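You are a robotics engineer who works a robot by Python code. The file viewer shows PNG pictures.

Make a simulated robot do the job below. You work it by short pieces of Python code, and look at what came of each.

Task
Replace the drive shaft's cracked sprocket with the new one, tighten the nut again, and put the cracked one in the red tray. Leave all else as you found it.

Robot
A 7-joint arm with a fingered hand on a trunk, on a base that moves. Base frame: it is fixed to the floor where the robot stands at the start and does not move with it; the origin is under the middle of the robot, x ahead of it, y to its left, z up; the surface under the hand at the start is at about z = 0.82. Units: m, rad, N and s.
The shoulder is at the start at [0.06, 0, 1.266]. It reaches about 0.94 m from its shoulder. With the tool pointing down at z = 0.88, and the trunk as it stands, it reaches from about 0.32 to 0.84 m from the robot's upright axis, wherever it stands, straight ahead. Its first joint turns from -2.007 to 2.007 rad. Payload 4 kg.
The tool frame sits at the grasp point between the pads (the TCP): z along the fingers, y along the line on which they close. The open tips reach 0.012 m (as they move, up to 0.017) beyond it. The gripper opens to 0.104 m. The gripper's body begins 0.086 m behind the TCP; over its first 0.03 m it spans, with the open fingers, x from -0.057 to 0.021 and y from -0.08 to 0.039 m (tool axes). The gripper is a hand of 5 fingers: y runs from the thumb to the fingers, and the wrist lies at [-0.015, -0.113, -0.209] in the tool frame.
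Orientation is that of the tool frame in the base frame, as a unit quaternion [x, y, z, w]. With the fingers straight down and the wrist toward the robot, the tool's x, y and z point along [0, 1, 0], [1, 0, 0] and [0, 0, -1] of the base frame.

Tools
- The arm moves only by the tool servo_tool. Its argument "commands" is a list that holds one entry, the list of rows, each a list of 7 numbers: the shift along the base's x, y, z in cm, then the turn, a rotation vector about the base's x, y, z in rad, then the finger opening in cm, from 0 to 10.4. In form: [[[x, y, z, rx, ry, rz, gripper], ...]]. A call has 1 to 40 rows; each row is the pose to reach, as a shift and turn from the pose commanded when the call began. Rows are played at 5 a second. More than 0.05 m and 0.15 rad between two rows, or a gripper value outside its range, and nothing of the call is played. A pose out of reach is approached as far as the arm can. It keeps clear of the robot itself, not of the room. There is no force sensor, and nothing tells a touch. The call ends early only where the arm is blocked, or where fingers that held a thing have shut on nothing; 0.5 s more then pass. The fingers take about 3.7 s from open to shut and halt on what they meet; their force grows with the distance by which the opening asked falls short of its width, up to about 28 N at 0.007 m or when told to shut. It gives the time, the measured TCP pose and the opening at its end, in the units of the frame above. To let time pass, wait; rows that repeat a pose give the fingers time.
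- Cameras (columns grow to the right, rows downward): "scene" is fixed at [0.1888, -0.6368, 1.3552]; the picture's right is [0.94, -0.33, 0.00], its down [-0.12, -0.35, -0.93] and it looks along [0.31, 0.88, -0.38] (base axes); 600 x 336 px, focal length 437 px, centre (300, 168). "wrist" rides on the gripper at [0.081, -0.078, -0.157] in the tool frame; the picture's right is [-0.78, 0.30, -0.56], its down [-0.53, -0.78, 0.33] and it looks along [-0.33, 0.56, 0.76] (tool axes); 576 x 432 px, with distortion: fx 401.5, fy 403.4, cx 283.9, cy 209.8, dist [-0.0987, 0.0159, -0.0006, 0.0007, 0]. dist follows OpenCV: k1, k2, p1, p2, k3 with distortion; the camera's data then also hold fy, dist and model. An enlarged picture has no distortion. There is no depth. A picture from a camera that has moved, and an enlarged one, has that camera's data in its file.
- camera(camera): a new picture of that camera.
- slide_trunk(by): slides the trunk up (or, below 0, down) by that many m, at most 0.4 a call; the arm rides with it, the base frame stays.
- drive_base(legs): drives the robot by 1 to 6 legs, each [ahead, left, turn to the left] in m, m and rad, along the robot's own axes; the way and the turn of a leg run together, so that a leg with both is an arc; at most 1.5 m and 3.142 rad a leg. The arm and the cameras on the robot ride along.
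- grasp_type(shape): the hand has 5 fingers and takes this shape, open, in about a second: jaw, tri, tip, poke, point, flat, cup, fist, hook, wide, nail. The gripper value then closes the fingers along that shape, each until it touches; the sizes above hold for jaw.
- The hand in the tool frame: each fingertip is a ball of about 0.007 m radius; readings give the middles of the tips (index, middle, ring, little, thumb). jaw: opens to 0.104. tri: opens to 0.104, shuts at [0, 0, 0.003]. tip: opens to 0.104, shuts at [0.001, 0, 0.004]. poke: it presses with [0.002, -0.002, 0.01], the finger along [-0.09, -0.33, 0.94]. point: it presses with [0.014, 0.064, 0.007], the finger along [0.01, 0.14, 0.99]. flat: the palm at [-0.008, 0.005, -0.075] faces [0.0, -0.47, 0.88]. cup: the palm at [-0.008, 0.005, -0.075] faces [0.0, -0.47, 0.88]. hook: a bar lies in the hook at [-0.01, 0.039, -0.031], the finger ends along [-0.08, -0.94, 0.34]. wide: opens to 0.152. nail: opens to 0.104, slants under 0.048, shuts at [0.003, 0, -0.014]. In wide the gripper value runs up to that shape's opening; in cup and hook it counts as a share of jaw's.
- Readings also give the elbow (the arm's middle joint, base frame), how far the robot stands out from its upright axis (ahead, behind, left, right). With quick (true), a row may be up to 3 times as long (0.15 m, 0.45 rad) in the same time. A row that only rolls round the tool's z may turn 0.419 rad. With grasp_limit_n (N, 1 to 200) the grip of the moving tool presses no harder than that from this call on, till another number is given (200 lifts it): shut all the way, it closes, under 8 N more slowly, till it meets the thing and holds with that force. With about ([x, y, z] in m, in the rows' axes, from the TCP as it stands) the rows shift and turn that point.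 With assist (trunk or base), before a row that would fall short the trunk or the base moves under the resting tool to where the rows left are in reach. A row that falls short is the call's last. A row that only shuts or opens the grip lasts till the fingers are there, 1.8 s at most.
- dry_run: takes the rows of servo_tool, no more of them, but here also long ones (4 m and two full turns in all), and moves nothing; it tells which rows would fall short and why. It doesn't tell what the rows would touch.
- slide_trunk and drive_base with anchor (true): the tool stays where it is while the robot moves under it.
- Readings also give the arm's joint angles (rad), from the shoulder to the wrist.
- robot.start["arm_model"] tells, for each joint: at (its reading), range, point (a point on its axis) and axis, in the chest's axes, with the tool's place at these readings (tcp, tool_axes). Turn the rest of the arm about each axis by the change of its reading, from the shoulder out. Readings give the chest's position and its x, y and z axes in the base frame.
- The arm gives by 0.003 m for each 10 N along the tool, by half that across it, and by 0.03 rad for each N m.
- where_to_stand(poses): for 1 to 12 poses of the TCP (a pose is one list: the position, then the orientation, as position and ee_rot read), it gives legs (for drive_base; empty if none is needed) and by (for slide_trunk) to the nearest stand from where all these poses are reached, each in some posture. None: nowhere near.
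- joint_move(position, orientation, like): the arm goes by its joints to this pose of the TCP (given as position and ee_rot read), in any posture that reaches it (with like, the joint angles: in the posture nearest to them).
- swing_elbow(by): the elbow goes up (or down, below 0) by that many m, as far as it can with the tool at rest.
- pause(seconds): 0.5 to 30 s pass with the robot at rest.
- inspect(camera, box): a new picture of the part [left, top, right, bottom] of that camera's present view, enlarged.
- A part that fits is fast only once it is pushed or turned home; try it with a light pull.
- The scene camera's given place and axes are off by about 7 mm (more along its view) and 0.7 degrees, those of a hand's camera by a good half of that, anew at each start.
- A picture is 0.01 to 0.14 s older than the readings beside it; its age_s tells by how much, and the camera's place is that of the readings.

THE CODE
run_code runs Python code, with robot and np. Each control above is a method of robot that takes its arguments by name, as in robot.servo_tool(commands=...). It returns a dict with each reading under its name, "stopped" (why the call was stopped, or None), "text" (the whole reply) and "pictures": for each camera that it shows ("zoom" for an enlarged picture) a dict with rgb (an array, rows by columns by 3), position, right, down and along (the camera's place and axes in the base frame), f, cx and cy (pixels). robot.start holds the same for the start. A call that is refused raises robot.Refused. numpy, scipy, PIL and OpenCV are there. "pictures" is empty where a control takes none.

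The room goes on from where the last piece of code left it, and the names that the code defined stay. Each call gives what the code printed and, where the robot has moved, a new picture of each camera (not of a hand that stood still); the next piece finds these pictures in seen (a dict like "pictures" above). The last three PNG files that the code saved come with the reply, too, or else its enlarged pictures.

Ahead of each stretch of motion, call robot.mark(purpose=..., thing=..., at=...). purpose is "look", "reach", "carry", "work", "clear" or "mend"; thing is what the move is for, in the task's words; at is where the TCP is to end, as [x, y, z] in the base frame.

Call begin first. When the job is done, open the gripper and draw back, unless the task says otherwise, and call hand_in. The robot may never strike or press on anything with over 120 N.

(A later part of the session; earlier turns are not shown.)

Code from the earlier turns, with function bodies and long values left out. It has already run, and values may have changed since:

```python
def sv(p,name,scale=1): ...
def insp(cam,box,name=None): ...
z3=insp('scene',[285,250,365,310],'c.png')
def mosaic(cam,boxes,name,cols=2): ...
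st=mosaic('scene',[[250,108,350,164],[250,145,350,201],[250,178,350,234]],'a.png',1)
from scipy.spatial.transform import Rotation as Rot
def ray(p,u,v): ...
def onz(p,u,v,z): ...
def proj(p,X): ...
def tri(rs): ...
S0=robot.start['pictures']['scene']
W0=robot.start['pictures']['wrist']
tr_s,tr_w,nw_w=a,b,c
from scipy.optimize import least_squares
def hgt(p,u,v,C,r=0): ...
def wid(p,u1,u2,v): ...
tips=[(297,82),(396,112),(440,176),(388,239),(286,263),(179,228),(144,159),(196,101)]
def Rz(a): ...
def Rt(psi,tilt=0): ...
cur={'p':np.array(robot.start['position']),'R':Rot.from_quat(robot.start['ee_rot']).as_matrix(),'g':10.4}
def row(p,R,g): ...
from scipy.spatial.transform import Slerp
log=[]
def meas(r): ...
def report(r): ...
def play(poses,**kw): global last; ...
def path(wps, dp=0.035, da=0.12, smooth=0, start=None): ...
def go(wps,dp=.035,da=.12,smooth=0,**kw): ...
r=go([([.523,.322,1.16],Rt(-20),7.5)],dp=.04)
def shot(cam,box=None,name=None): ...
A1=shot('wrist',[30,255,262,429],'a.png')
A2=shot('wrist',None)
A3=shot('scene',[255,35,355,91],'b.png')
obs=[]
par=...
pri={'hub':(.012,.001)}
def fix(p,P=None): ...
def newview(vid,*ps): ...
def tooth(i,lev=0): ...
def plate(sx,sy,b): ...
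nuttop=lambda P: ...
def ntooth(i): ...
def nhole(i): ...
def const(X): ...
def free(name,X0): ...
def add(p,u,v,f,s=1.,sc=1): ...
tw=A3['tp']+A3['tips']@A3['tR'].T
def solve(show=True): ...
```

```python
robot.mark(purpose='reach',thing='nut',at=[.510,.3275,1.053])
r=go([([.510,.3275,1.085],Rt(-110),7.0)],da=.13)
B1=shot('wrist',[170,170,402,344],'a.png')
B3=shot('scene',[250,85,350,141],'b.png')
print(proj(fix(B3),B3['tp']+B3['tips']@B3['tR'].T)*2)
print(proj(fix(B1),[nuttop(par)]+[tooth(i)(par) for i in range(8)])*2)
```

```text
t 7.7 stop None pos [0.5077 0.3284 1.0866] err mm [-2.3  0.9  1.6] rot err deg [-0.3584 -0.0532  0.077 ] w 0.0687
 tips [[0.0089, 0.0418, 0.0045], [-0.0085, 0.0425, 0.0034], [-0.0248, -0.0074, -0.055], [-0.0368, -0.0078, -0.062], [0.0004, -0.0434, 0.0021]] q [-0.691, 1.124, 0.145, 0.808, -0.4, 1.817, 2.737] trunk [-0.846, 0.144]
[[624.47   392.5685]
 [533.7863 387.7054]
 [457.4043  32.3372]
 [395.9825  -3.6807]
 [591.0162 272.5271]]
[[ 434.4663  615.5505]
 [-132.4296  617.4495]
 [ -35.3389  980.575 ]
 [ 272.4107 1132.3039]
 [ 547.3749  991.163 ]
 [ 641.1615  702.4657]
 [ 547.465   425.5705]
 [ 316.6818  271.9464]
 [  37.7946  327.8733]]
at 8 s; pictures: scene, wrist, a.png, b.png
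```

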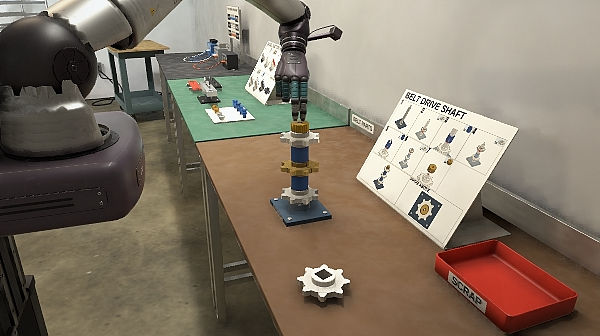

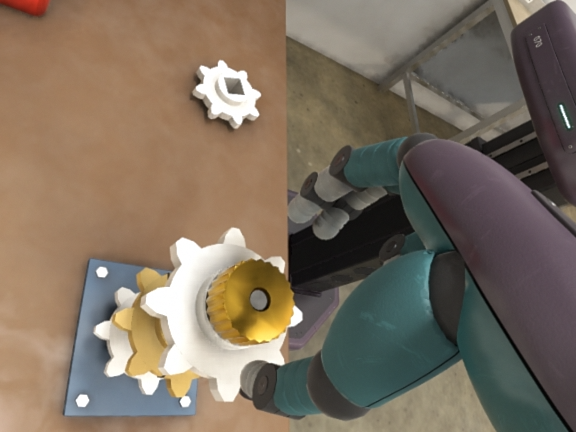

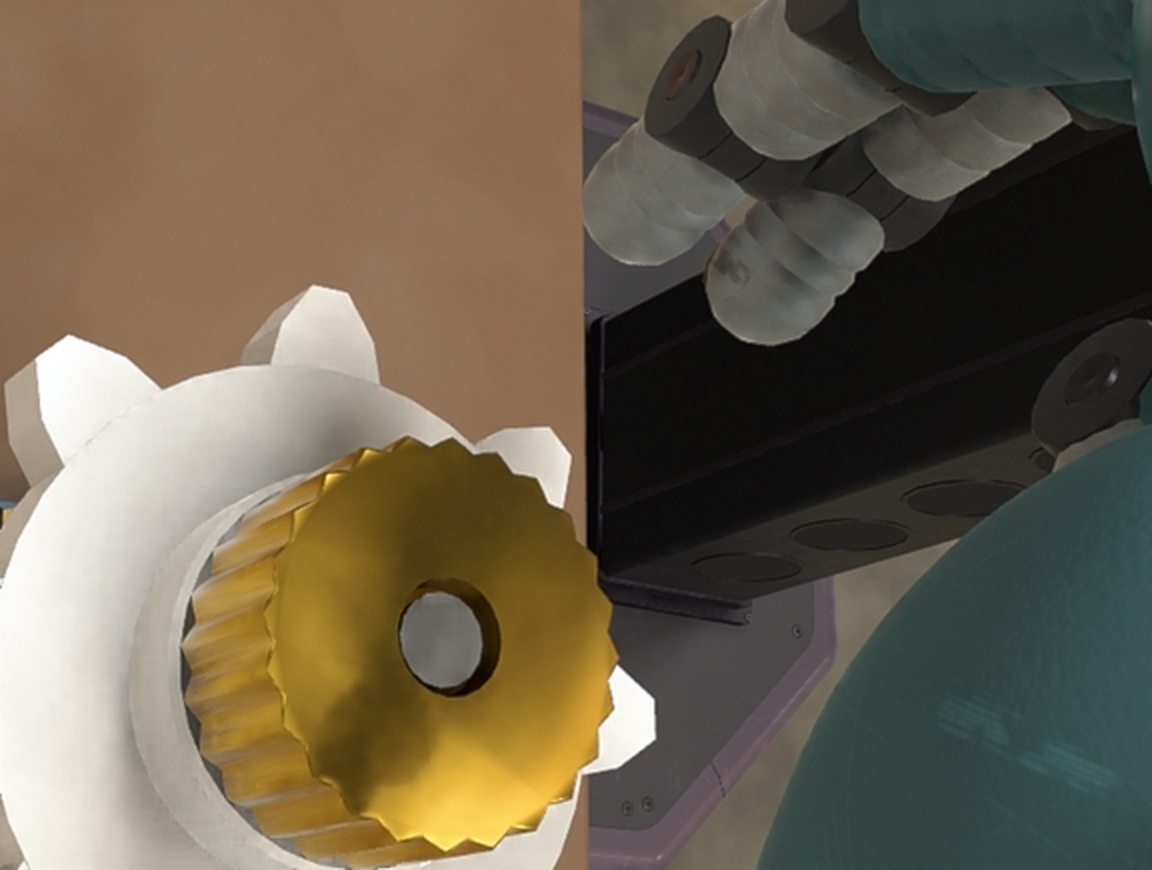

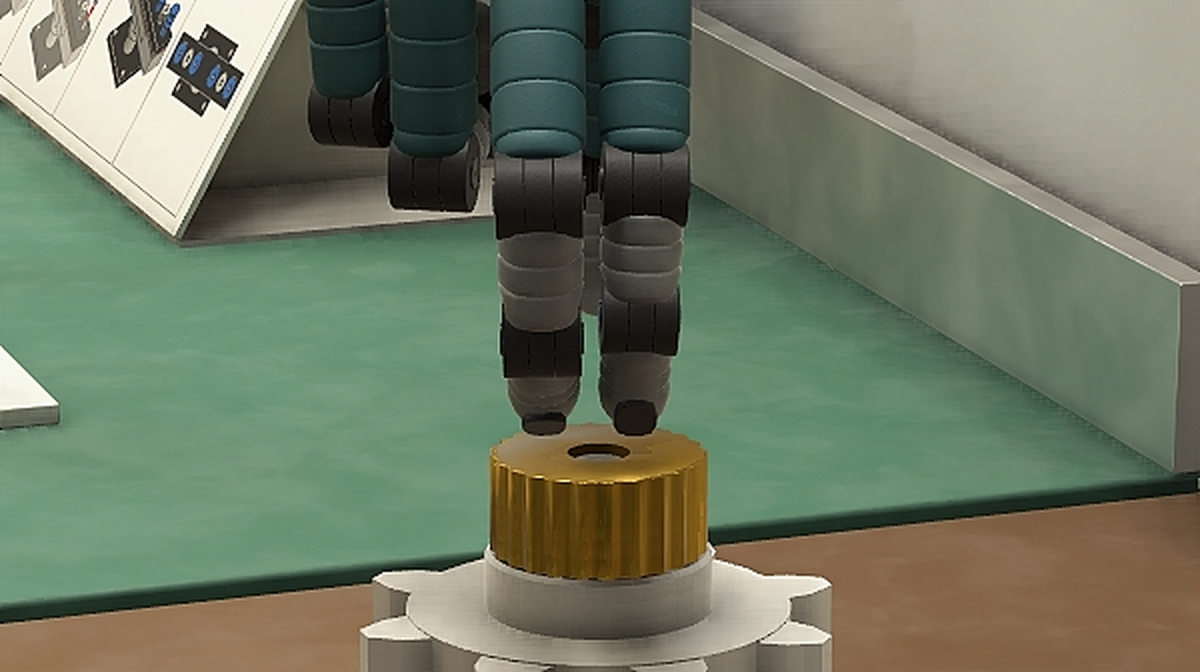

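```python
def camtool(p):
    Rc=np.array([p['right'],p['down'],p['along']]).T
    return p['tR'].T@(p['position']-p['tp']),p['tR'].T@Rc
for p in (W0,A1,B1): print(camtool(p))
B2=shot('wrist',[40,220,320,430],'a.png')
B4=shot('wrist',[172,52,284,136],'b.png')
print(camtool(B4))
print(proj(fix(B2),[nuttop(par)]+[tooth(i)(par) for i in range(8)])*2)
print(proj(fix(B4),[ntooth(i)(par) for i in range(8)])*2)
```

```text
(array([ 0.0816, -0.0781, -0.1581]), array([[-0.7768, -0.5344, -0.333 ],
       [ 0.2945, -0.7758,  0.5581],
       [-0.5567,  0.3355,  0.76  ]]))
(array([ 0.0805, -0.0792, -0.1569]), array([[-0.7753, -0.5353, -0.3353],
       [ 0.2961, -0.7769,  0.5557],
       [-0.5579,  0.3316,  0.7608]]))
(array([ 0.0815, -0.0787, -0.1567]), array([[-0.775 , -0.5366, -0.3338],
       [ 0.2965, -0.7753,  0.5578],
       [-0.5581,  0.3333,  0.7599]]))
(array([ 0.0815, -0.0787, -0.1567]), array([[-0.775 , -0.5366, -0.3338],
       [ 0.2965, -0.7753,  0.5578],
       [-0.5581,  0.3333,  0.7599]]))
[[ 904.8658  290.4077]
 [ 456.4188  291.9099]
 [ 533.2231  579.1629]
 [ 776.6706  699.1891]
 [ 994.1829  587.5386]
 [1068.3734  359.1626]
 [ 994.2542  140.1227]
 [ 811.6915   18.5973]
 [ 591.0758   62.8387]]
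[[218.0935 386.8735]
 [392.7536 641.8203]
 [664.8413 753.3611]
 [859.6412 664.8286]
 [878.1125 446.0603]
 [723.2404 217.5703]
 [472.9048  95.9072]
 [258.3747 158.0477]]
at 8 s; pictures: a.png, b.png
```

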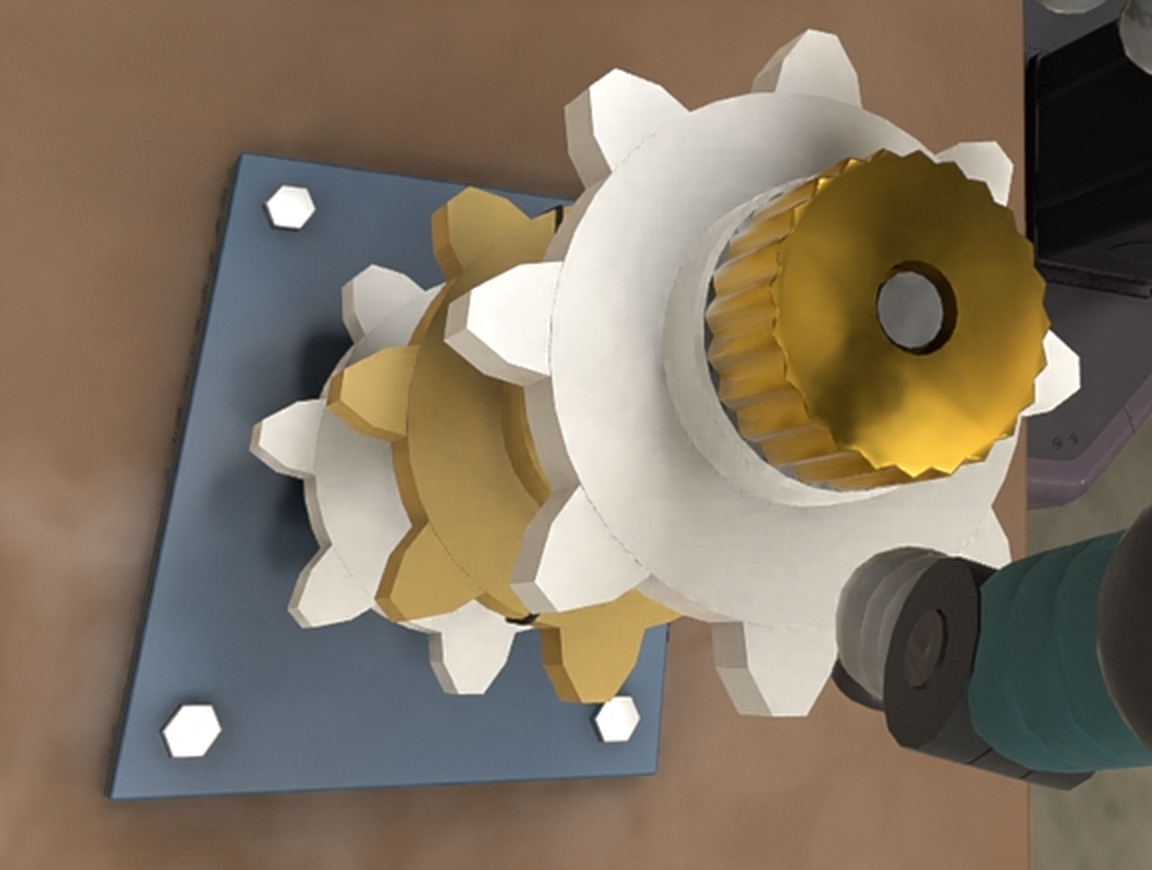

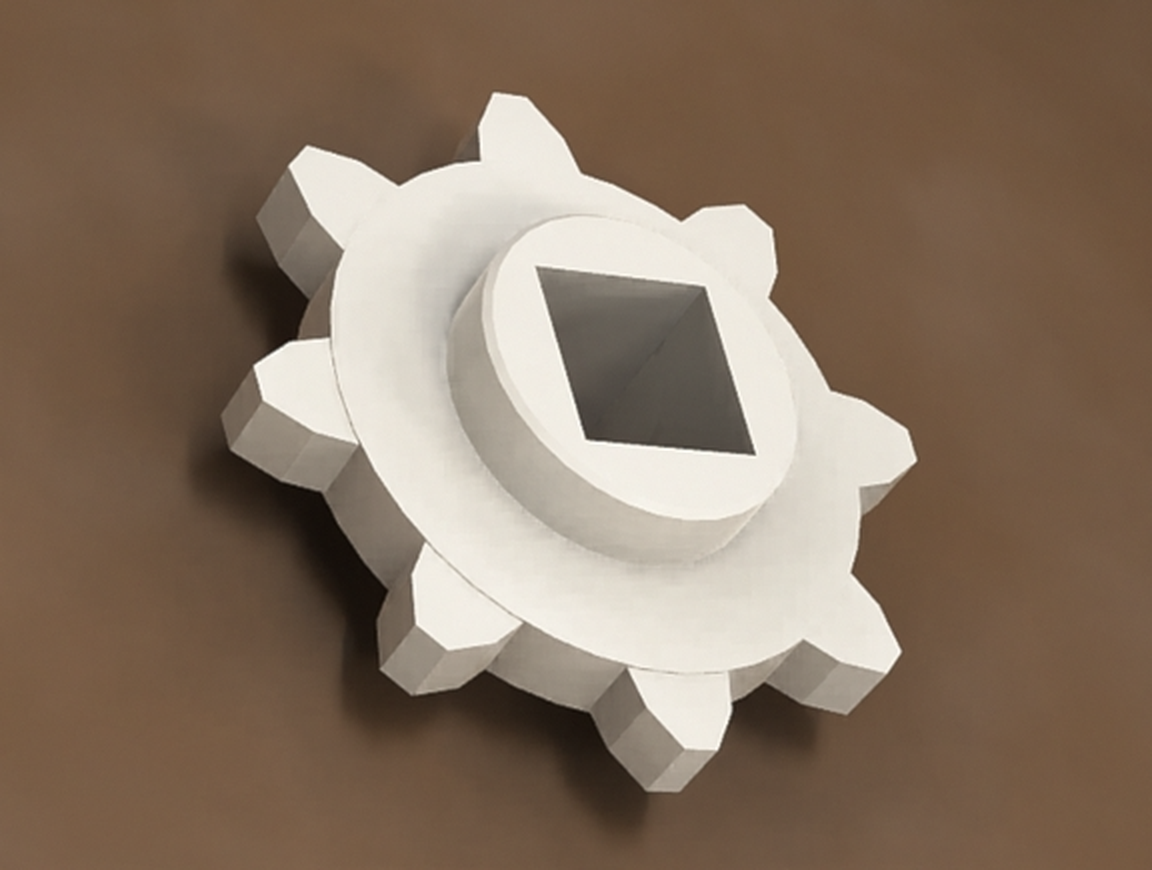

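```python
newview('v2',B1,B2,B4)
obs.pop(27)
add(B2,917,307,nuttop,.7,2)
for i,(u,v) in {0:(468,311),1:(546,599),2:(788,715),4:(1080,374),5:(1005,153),6:(824,33),7:(602,78)}.items(): add(B2,u,v,tooth(i),1,2)
for (i,l),(u,v) in {(0,1):(343,387),(1,1):(398,611),(2,1):(597,702),(7,1):(459,195),(0,2):(260,434),(2,2):(471,693),(7,2):(363,272)}.items(): add(B2,u,v,tooth(i,l),1.5,2)
add(B2,291,207,plate(1,-1,1),1,2);add(B2,193,730,plate(1,1,1),1,2);add(B2,618,718,plate(-1,1,1),1,2)
for i,(u,v) in enumerate([(257,384),(430,637),(702,750),(896,666),(912,444),(757,217),(511,95),(298,156)]): add(B4,u,v,ntooth(i),2,2)
for i,(u,v) in {1:(585,439),3:(756,456),5:(706,287),7:(536,266)}.items(): add(B4,u,v,nhole(i),1.5,2)
tw=B3['tp']+B3['tips']@B3['tR'].T
add(B3,635,397,const(tw[0]),3,2);add(B3,544,392,const(tw[1]),3,2)
solve()
```

```text
cx=0.5101±0.0005; cy=0.3293±0.0005; yaw=0.0290±0.0029; znut=1.0590±0.0008; zd3=1.0264±0.0008; pitch=0.0763±0.0006; rt=0.0501±0.0002; zb=0.8361±0.0011; bx=0.0471±0.0002; by=0.0570±0.0003; zp=0.8324±0.0011; px=0.0595±0.0004; py=0.0695±0.0005; pyaw=0.0282±0.0032; nx=0.4488±0.0008; ny=0.0063±0.0008; nz=0.8566±0.0011; nyaw=0.3704±0.0034; rh=0.0181±0.0001; hub=0.0126±0.0003; st0=-0.0025±0.0024; sr0=-0.0024±0.0026; wt0=0.0024±0.0007; wr0=0.0052±0.0013; st1=0.0058±0.0025; sr1=0.0006±0.0021; wt1=0.0011±0.0006; wr1=0.0079±0.0015; st2=-0.0011±0.0029; sr2=0.0102±0.0023; wt2=0.0040±0.0009; wr2=-0.0093±0.0025
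res [0.2 0.4 0.4 0.8 0.5 1.5 1.  0.4 0.5 0.3 0.8 0.8 0.3 0.2 0.2 0.5 0.2 0.7 0.1 2.1 0.6 0.5 0.3 1.  0.1 0.5 0.2 0.5 0.1 0.4 0.5 0.4 0.4 0.6 0.7 0.5 0.5
 0.6 0.1 0.1 0.4 0.3 0.3 0.3 0.3 1.1 0.5 0.8 0.8 0.5 1.3 0.5 0.4 1.  0.2 0.8 0.4 0.5 0.3 0.6 0.3 0.  0.4 0.  0.3 0.2 0.5 0.2 0.9 0.3 0.3 0.3 0.2 0.5
 0.5 0.4 0.3 1.1 1.1]
at 8 s; pictures: none, as the robot has not moved
```

```python
CX,CY=par['cx'],par['cy']
r=go([([CX+.0007,CY-.0008,1.0525],None,6.0)],dp=.012)
r=play([(cur['p'],cur['R'],3.0)]*2)
def both(wb=[170,150,402,324],sb=[250,95,350,151]):
    return shot('wrist',wb,'a.png'),shot('scene',sb,'b.png')
w,s=both()
```

```text
t 8.8 stop None pos [0.5106 0.3284 1.0521] err mm [-0.2098 -0.1327 -0.4   ] rot err deg [-0.4315  0.1925  0.1898] w 0.0593
 tips [[0.0087, 0.037, 0.0047], [-0.0086, 0.037, 0.0035], [-0.0248, -0.0074, -0.055], [-0.0356, -0.0075, -0.0619], [0.0004, -0.0374, 0.0029]] q [-0.696, 1.176, 0.138, 0.801, -0.394, 1.77, 2.747] trunk [-0.846, 0.144]
t 10.4 stop None pos [0.5107 0.3288 1.0518] err mm [-0.1098  0.2673 -0.7   ] rot err deg [-0.4315  0.1925  0.1898] w 0.0349
 tips [[0.009, 0.0261, 0.0037], [-0.0091, 0.0254, 0.0027], [-0.0251, -0.0078, -0.0637], [-0.0373, -0.0056, -0.069], [-0.0009, -0.0256, 0.0026]] q [-0.695, 1.178, 0.138, 0.798, -0.394, 1.772, 2.745] trunk [-0.846, 0.144]
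at 10 s; pictures: scene, wrist, a.png, b.png
```

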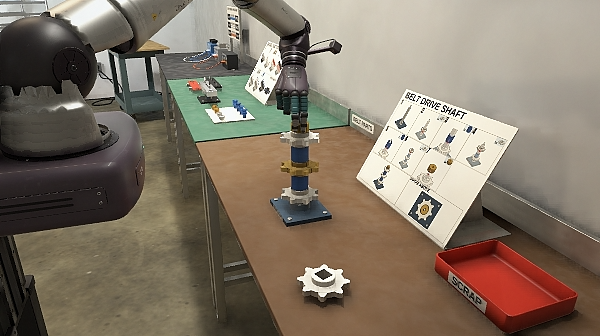

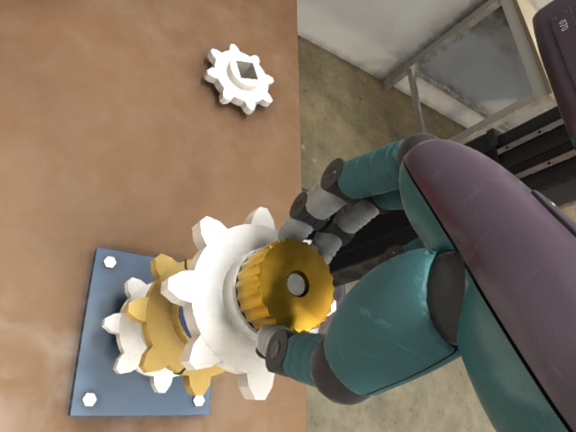

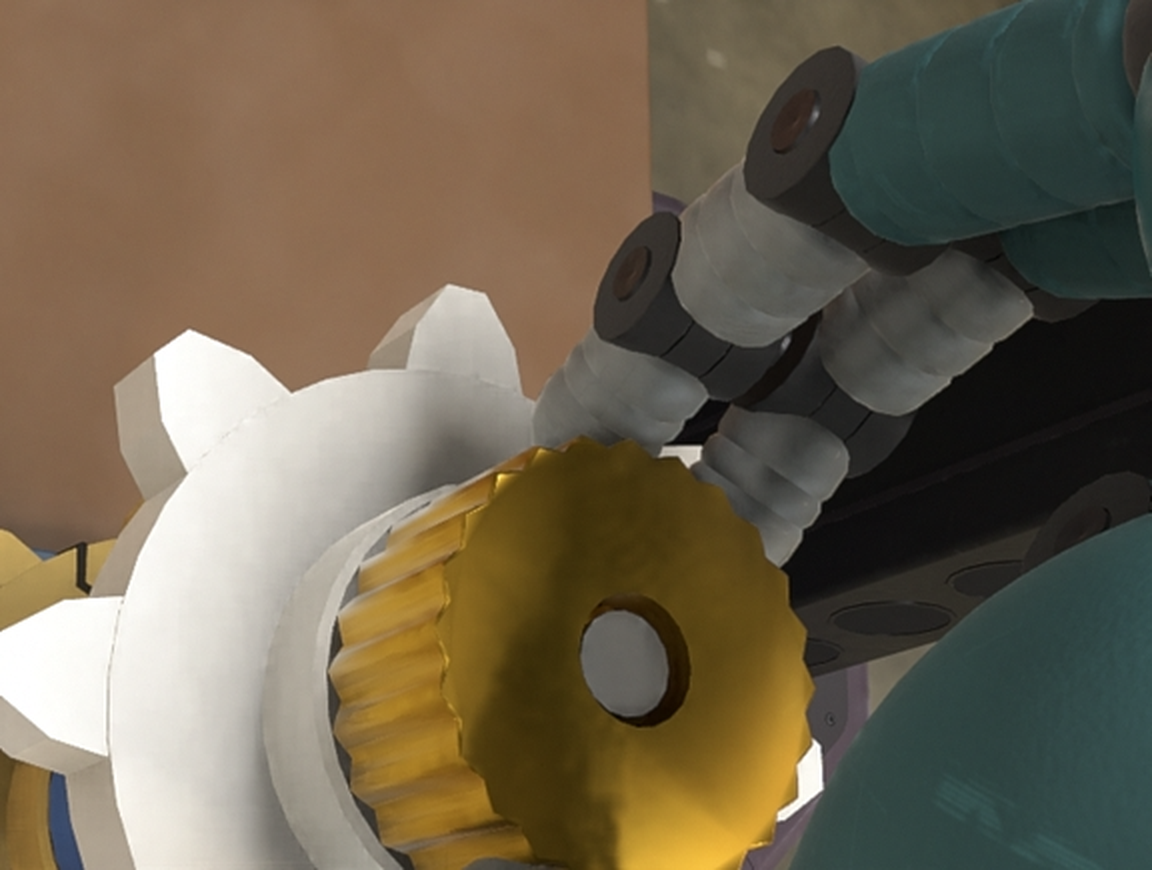

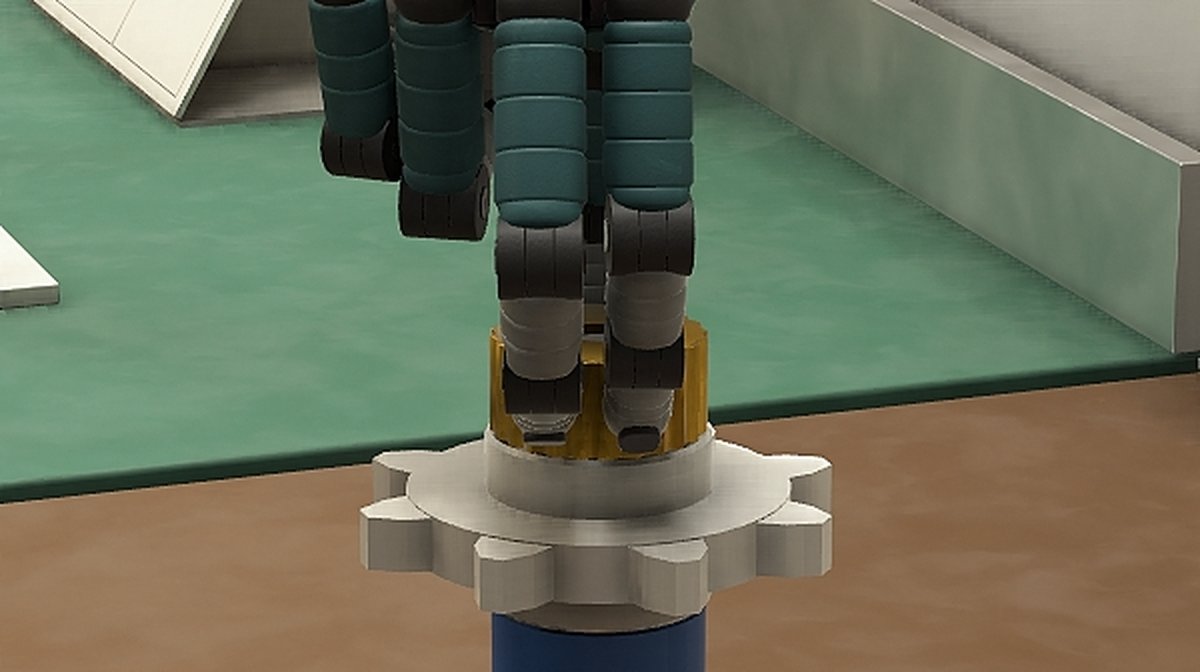

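```python
N0w,N0s=w,s
X=onz(fix(w),636/2,660/2,par['znut']);print(X,w['tR'].T@(X-w['tp']))
def turn(a0,a1,p1,g,step=8,**kw):
    n=int(np.ceil(abs(a1-a0)/step));p0=cur['p'].copy();p1=np.array(p1)
    return play([(p0+(p1-p0)*i/n,Rt(a0+(a1-a0)*i/n),g) for i in range(1,n+1)],**kw)
robot.mark(purpose='work',thing='nut',at=[CX,CY,1.055])
r=turn(-110,-20,[CX,CY,1.0533],0,step=7.5)
w,s=both()
```

```text
[0.5101 0.329  1.059 ] [-0.0006  0.0001 -0.0072]
t 13.5 stop None pos [0.5093 0.3279 1.054 ] err mm [-0.8098 -1.4327  0.7   ] rot err deg [-0.2535 -0.0376 -0.2038] w 0.0338
 tips [[0.0082, 0.0251, 0.0041], [-0.011, 0.0237, 0.003], [-0.0251, -0.004, -0.0656], [-0.0361, -0.0048, -0.0709], [-0.0017, -0.025, 0.0034]] q [-0.663, 0.784, 0.204, 1.606, -1.124, 0.827, 1.972] trunk [-0.846, 0.144]
at 13 s; pictures: scene, wrist, a.png, b.png
```

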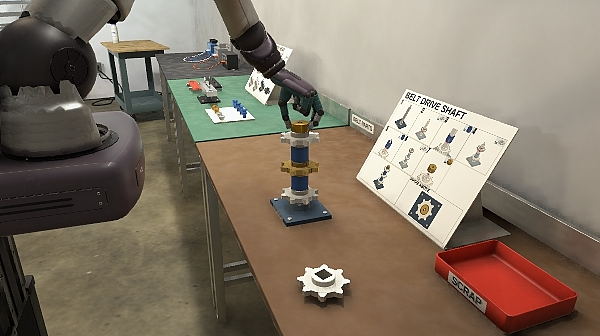

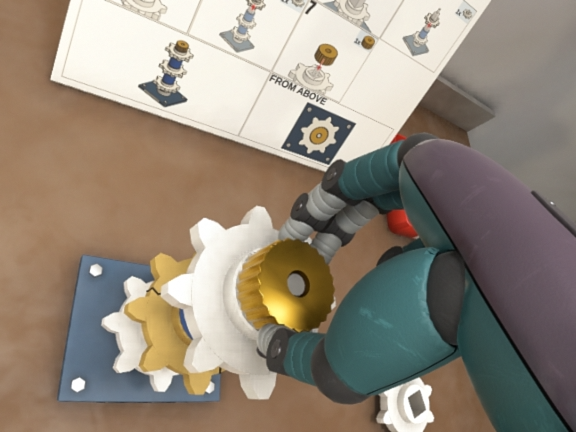

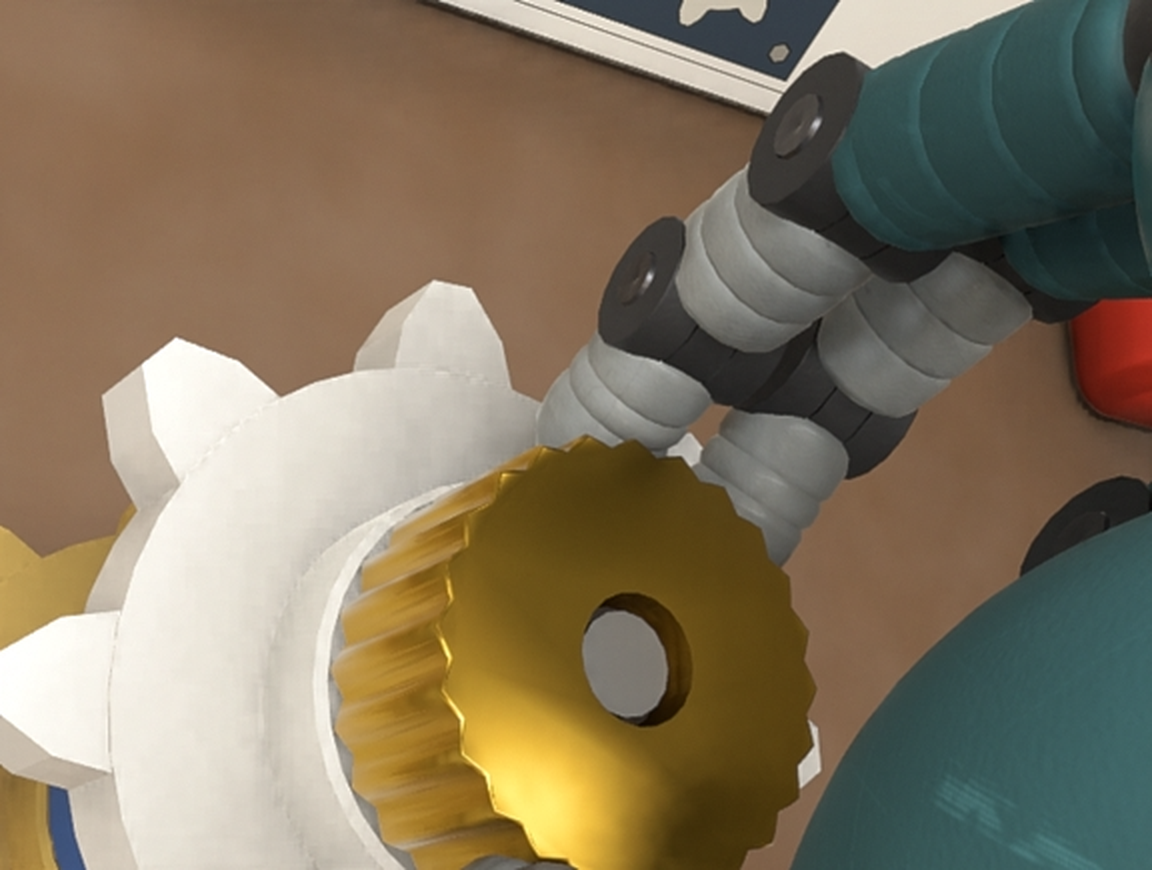

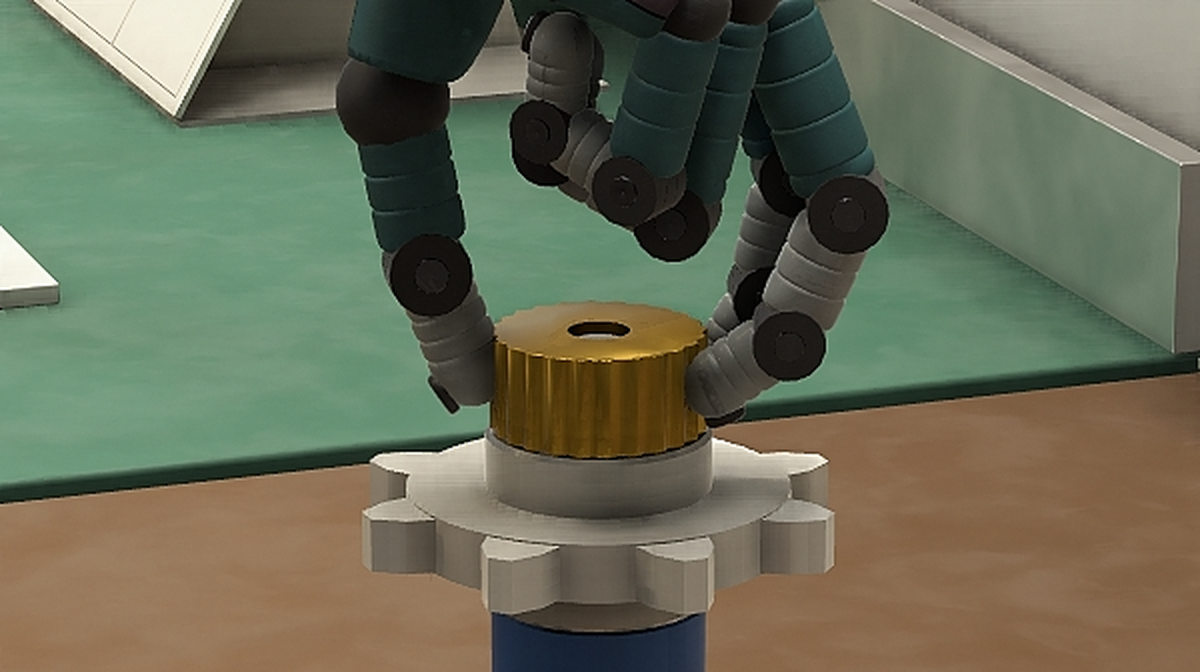

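```python
r=turn(-20,180,[CX,CY,1.0545],0,step=8)
w,s=both()
```

```text
t 19.0 stop None pos [0.5101 0.3295 1.0547] err mm [-0.0098  0.1673  0.2   ] rot err deg [-0.     -0.1621 -0.3242] w 0.0319
 tips [[0.0092, 0.0247, 0.0048], [-0.0097, 0.0232, 0.0025], [-0.0251, -0.004, -0.0656], [-0.0361, -0.0048, -0.0709], [0.0004, -0.0264, 0.0026]] q [-0.197, 1.51, 1.426, 0.709, -0.897, 1.909, -2.159] trunk [-0.846, 0.144]
at 19 s; pictures: scene, wrist, a.png, b.png
```

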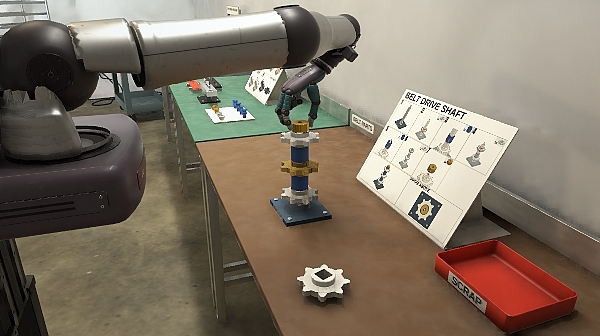

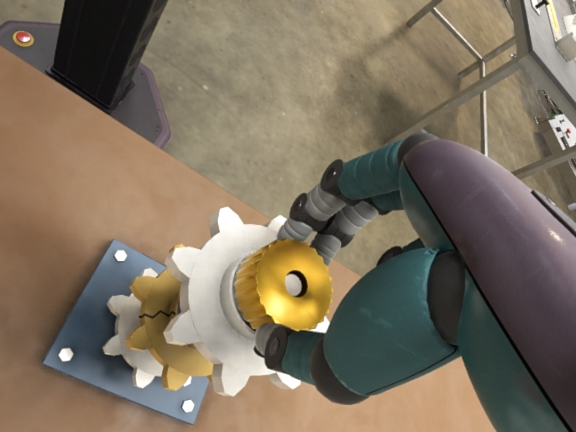

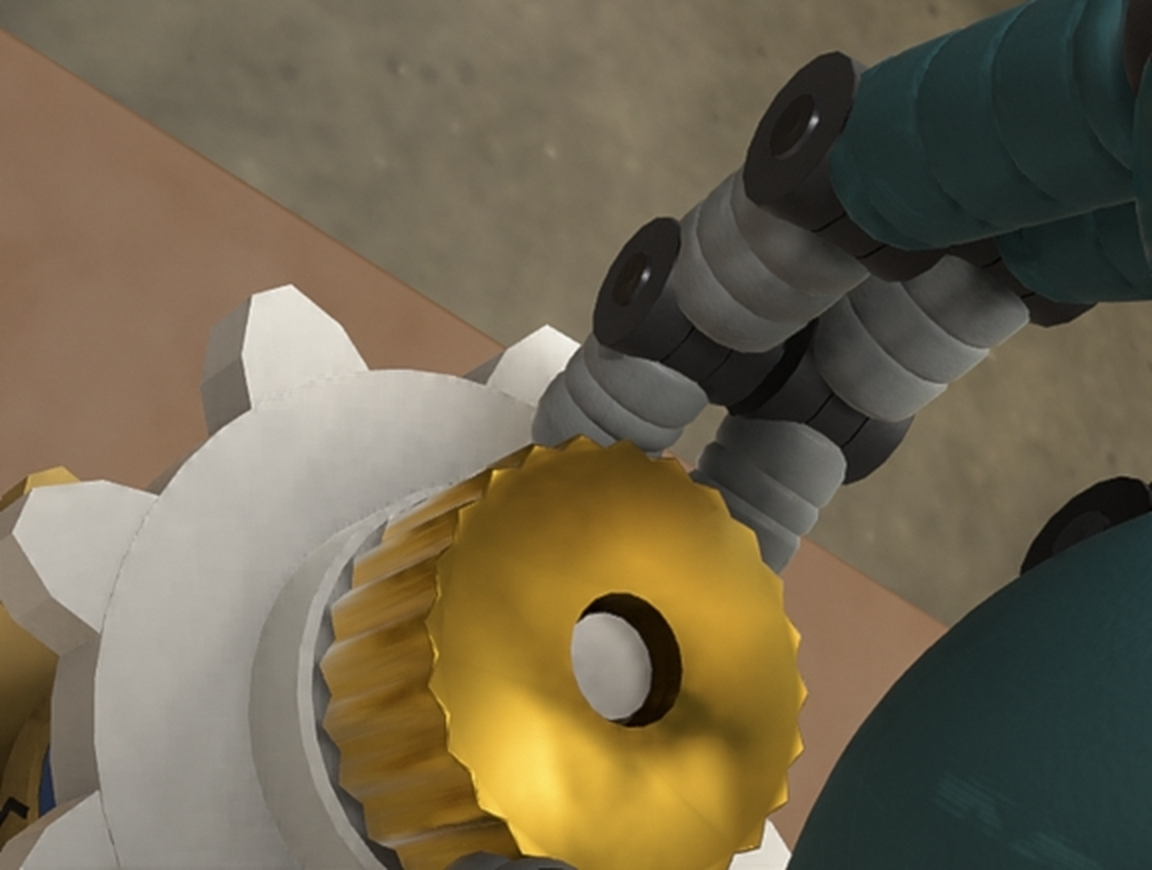

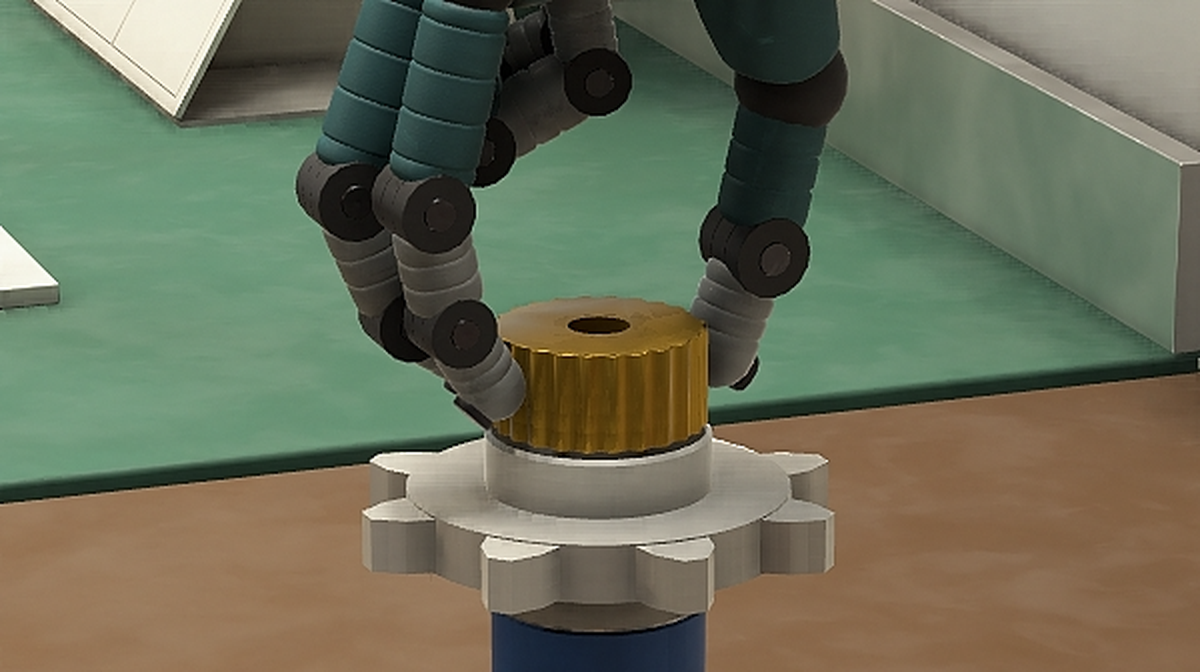

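```python
def nutz(show=False):
    s=shot('scene',[250,95,350,151],'b.png')
    im=np.asarray(s['rgb']).astype(float)
    col=im[:,295:305].mean(1)
    gold=(col[:,0]>col[:,2]*2.0)&(col[:,0]>col[:,1]*1.15)&(col[:,0]>70)
    idx=np.where(gold[:235])[0]
    return idx.min() if len(idx) else None
print('top row now',nutz())
im=np.asarray(st[0]['rgb']).astype(float);col=im[:,295:305].mean(1);print('start',np.where((col[:,0]>col[:,2]*2.0)&(col[:,0]>col[:,1]*1.15)&(col[:,0]>70))[0].min()+78)
def grip(g,**kw): return play([(cur['p'],cur['R'],g)],**kw)
total=290
grip(6.0)
r=turn(180,-110,cur['p'],6.0,step=15)
print(nutz())
w=shot('wrist',[170,150,402,324],'a.png')
```

```text
top row now 158
start 171
t 20.5 stop None pos [0.5084 0.33   1.0549] err mm [-1.7098  0.6673  0.4   ] rot err deg [-0.2431  0.081  -0.1621] w 0.0596
 tips [[0.01, 0.0368, 0.0041], [-0.0089, 0.0374, 0.0041], [-0.0249, -0.007, -0.0556], [-0.0359, -0.0082, -0.063], [0.0008, -0.0381, 0.0036]] q [-0.199, 1.508, 1.426, 0.707, -0.897, 1.913, -2.159] trunk [-0.841, 0.149]
t 25.2 stop None pos [0.5086 0.3301 1.0555] err mm [-1.5098  0.7673  1.    ] rot err deg [-0.2256  0.0398 -0.1487] w 0.0596
 tips [[0.01, 0.0368, 0.0041], [-0.0089, 0.0374, 0.0041], [-0.0249, -0.007, -0.0556], [-0.0369, -0.0076, -0.0623], [0.0008, -0.0381, 0.0036]] q [-0.796, 1.162, -0.115, 0.806, -0.194, 1.749, 2.662] trunk [-0.841, 0.149]
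225
at 25 s; pictures: scene, wrist, b.png, a.png
```

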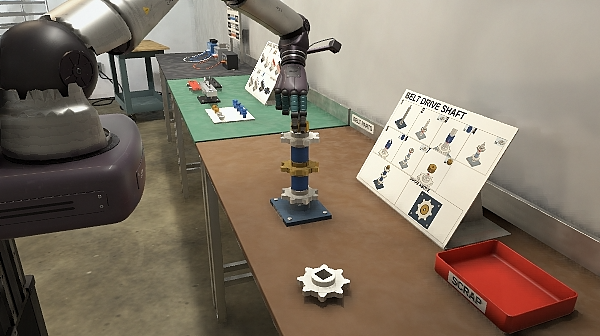

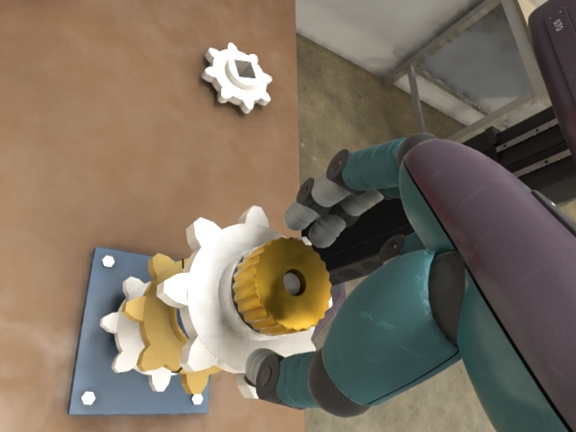

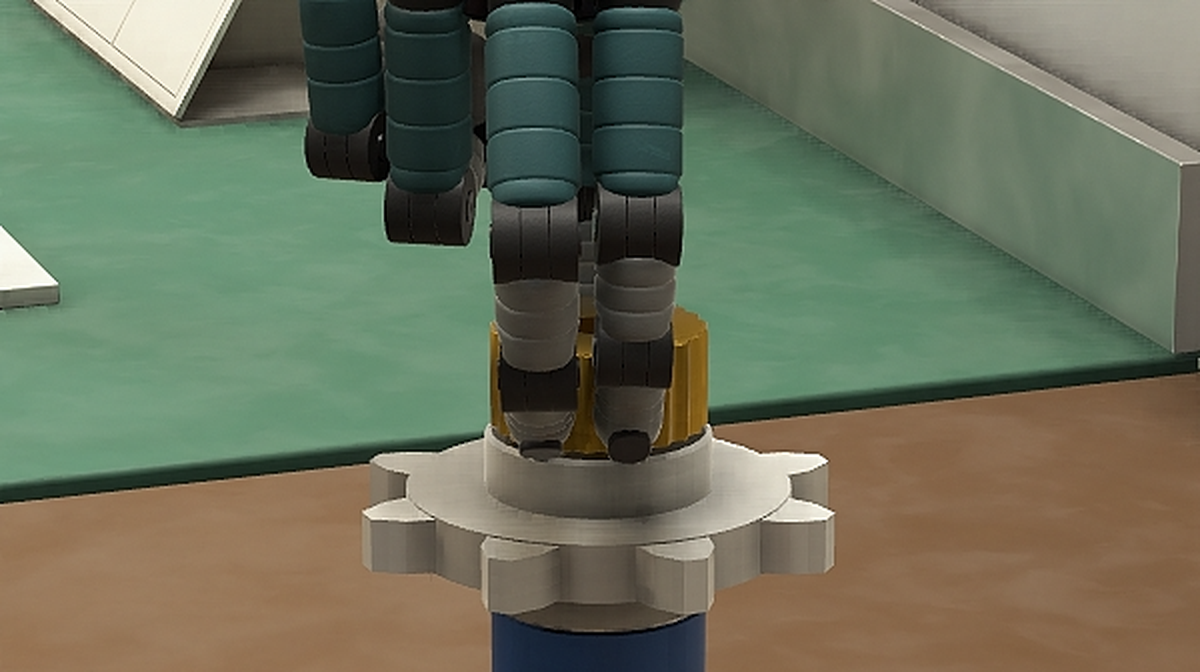

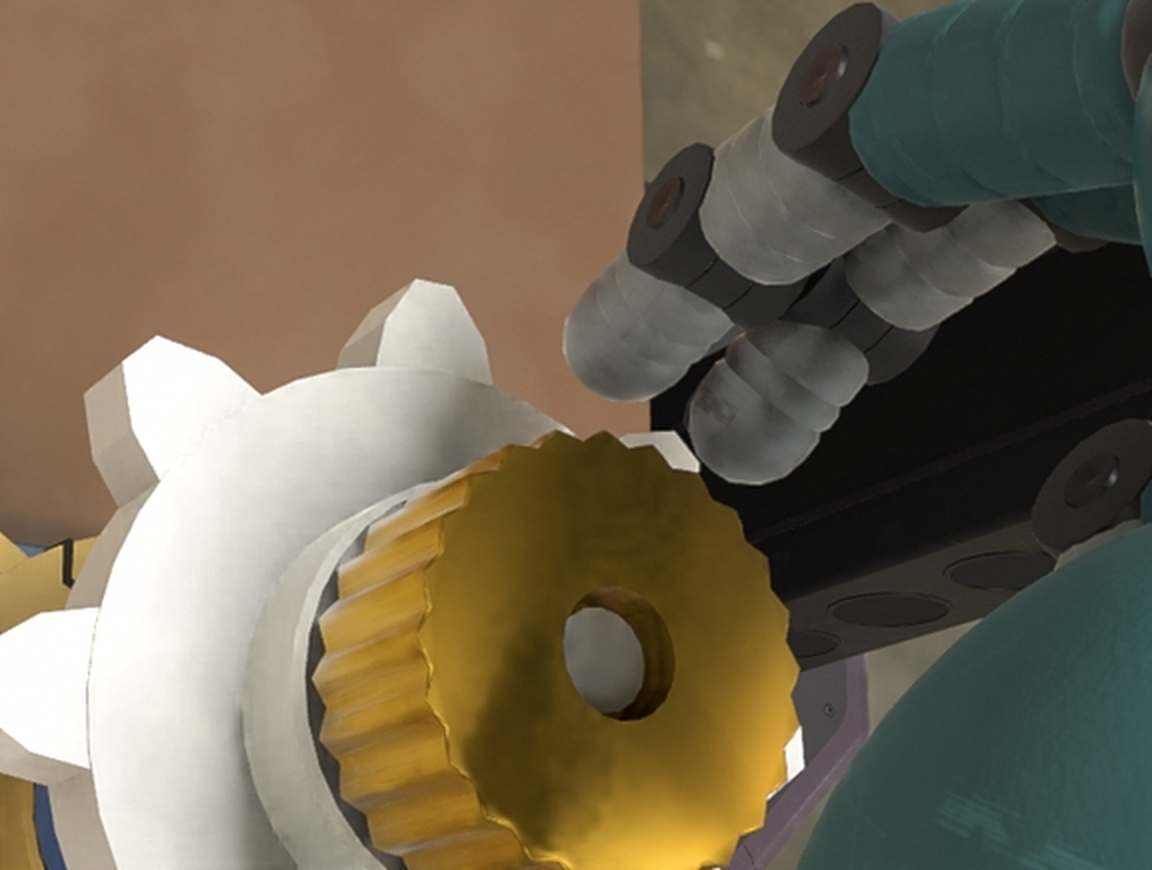

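```python
AX=np.array([CX+.001,CY-.0006])
def ax(z): return np.array([AX[0],AX[1],z])
grip(0)
r=turn(-110,180,ax(1.0545+.0014+.0015),0,step=8.3)
total+=290
w,s=both()
```

```text
t 27.1 stop None pos [0.5091 0.3299 1.0554] err mm [-1.0098  0.5673  0.9   ] rot err deg [-0.0929  0.1327 -0.0359] w 0.034
 tips [[0.0109, 0.0255, 0.0037], [-0.0081, 0.0257, 0.0046], [-0.0245, -0.008, -0.0609], [-0.0361, -0.0085, -0.0663], [0.0017, -0.0264, 0.0026]] q [-0.794, 1.164, -0.113, 0.805, -0.194, 1.749, 2.66] trunk [-0.841, 0.149]
t 34.7 stop None pos [0.5106 0.3298 1.0568] err mm [-0.5098  1.0673 -0.6   ] rot err deg [-0.2431  0.081   0.1621] w 0.0307
 tips [[0.0093, 0.0237, 0.004], [-0.0097, 0.0239, 0.005], [-0.0256, -0.0041, -0.0658], [-0.0365, -0.0045, -0.0709], [-0.0002, -0.0269, 0.003]] q [-0.201, 1.51, 1.436, 0.702, -0.906, 1.923, -2.161] trunk [-0.841, 0.149]
at 35 s; pictures: scene, wrist, a.png, b.png
```

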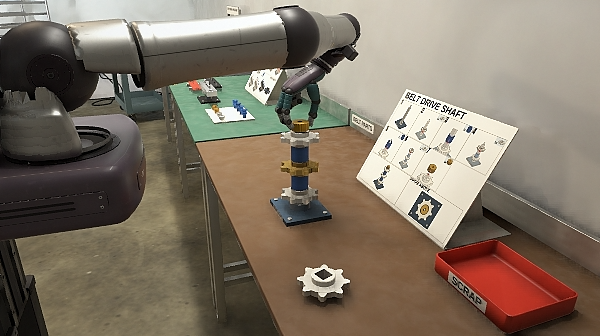

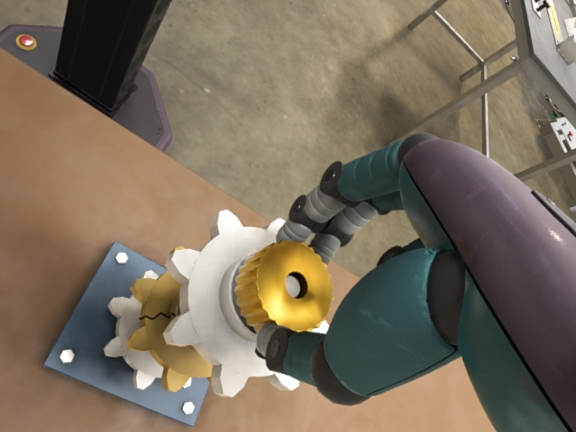

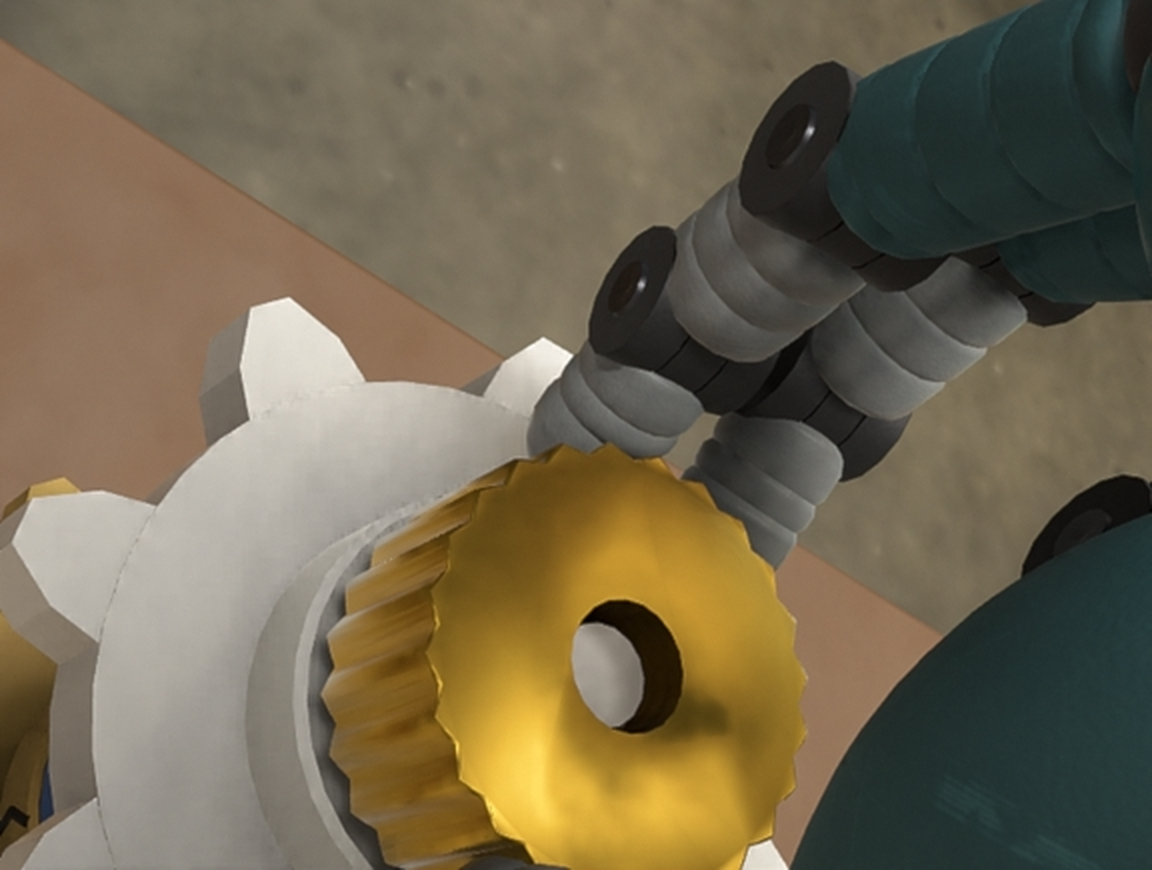

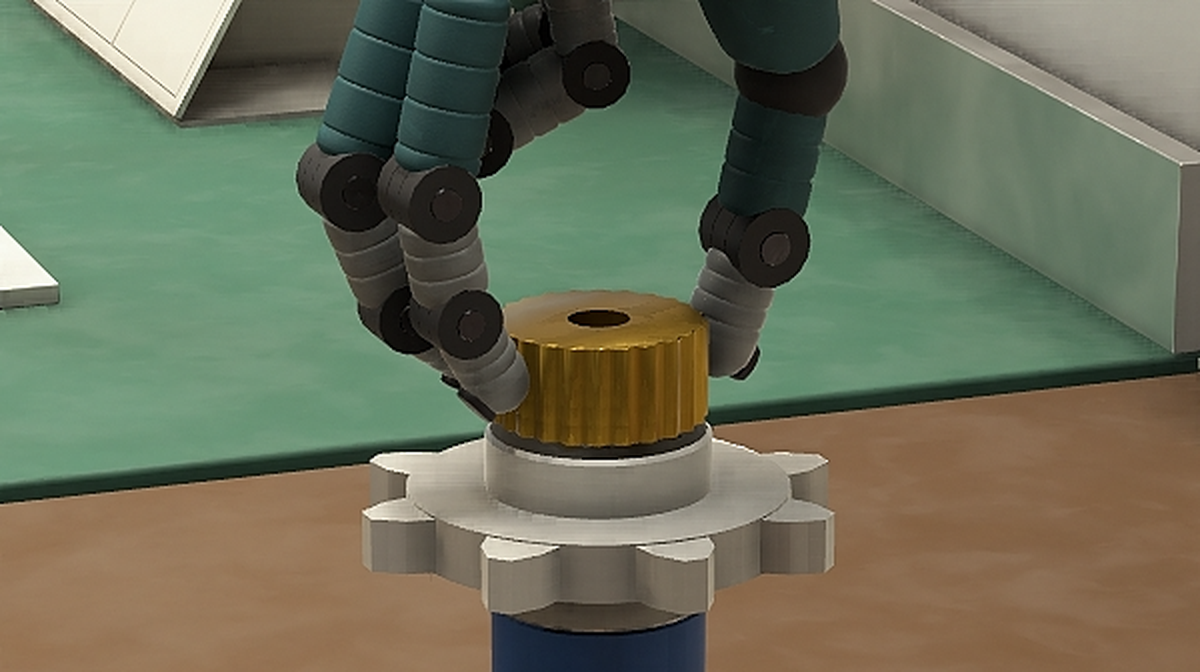

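```python
def holerow(s=None):
    s=s or shot('scene',[250,95,350,151],'b.png')
    im=np.asarray(s['rgb']).astype(float)[:,293:306,0].mean(1)
    seg=im[100:175]; k=np.convolve(seg,np.ones(7)/7,'same'); j=5+np.argmin(k[5:-5])
    win=np.arange(j-7,min(j+8,75)); ww=np.clip((seg[win].max()+seg[win].min())/2+10-seg[win],0,20)
    return 100+(win*ww).sum()/ww.sum()
print('row',holerow(s))
def stroke_off():
    global total
    z=1.0530+total/360*.00175
    grip(6.0)
    turn(180,-102,cur['p'],6.0,step=15) if False else None
    p0=cur['p'].copy()
    rows=[(p0,Rt(a),6.0) for a in np.linspace(180,-103,20)[1:]]+[(ax(z),Rt(-110),6.0),(ax(z),Rt(-110),0)]
    r=play(rows)
    if r['stopped']: return
    r=turn(-110,180,ax(z+.0014+.002),0,step=8.3)
    total+=290
    h=holerow();print('total',total,'row',h,'rise mm',(165.75-h)*.42,'by pitch',total/360*1.75)
stroke_off()
w=shot('wrist',[170,150,402,324],'a.png')
```

```text
row 158.94892880328933
t 36.3 stop None pos [0.5104 0.3287 1.0573] err mm [-0.7098 -0.0327 -0.1   ] rot err deg [-0.1621  0.3242 -0.1621] w 0.0611
 tips [[0.0085, 0.0376, 0.0038], [-0.0089, 0.0372, 0.0047], [-0.0257, -0.0066, -0.0561], [-0.0358, -0.0081, -0.0623], [0.0003, -0.0377, 0.0035]] q [-0.201, 1.508, 1.436, 0.7, -0.904, 1.925, -2.161] trunk [-0.841, 0.149]
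t 42.6 stop None pos [0.5107 0.3294 1.0562] err mm [-0.4098  0.6673  0.3806] rot err deg [-0.2258  0.0398 -0.2816] w 0.0329
 tips [[0.0095, 0.0238, 0.0039], [-0.009, 0.0243, 0.0039], [-0.0255, -0.0074, -0.0608], [-0.0364, -0.0071, -0.0672], [0.0004, -0.0262, 0.0029]] q [-0.723, 1.162, 0.061, 0.798, -0.332, 1.773, 2.721] trunk [-0.841, 0.149]
t 50.1 stop None pos [0.5101 0.3273 1.058 ] err mm [-1.0098 -1.4327 -1.2194] rot err deg [ 0.      0.4862 -0.1621] w 0.0297
 tips [[0.0081, 0.023, 0.0036], [-0.008, 0.0242, 0.0039], [-0.0251, -0.0042, -0.0653], [-0.037, -0.0048, -0.0711], [0.0004, -0.0262, 0.0029]] q [-0.195, 1.503, 1.424, 0.705, -0.885, 1.922, -2.166] trunk [-0.841, 0.149]
total 870 row 155.5 rise mm 4.305 by pitch 4.229166666666666
at 50 s; pictures: scene, wrist, b.png, a.png
```

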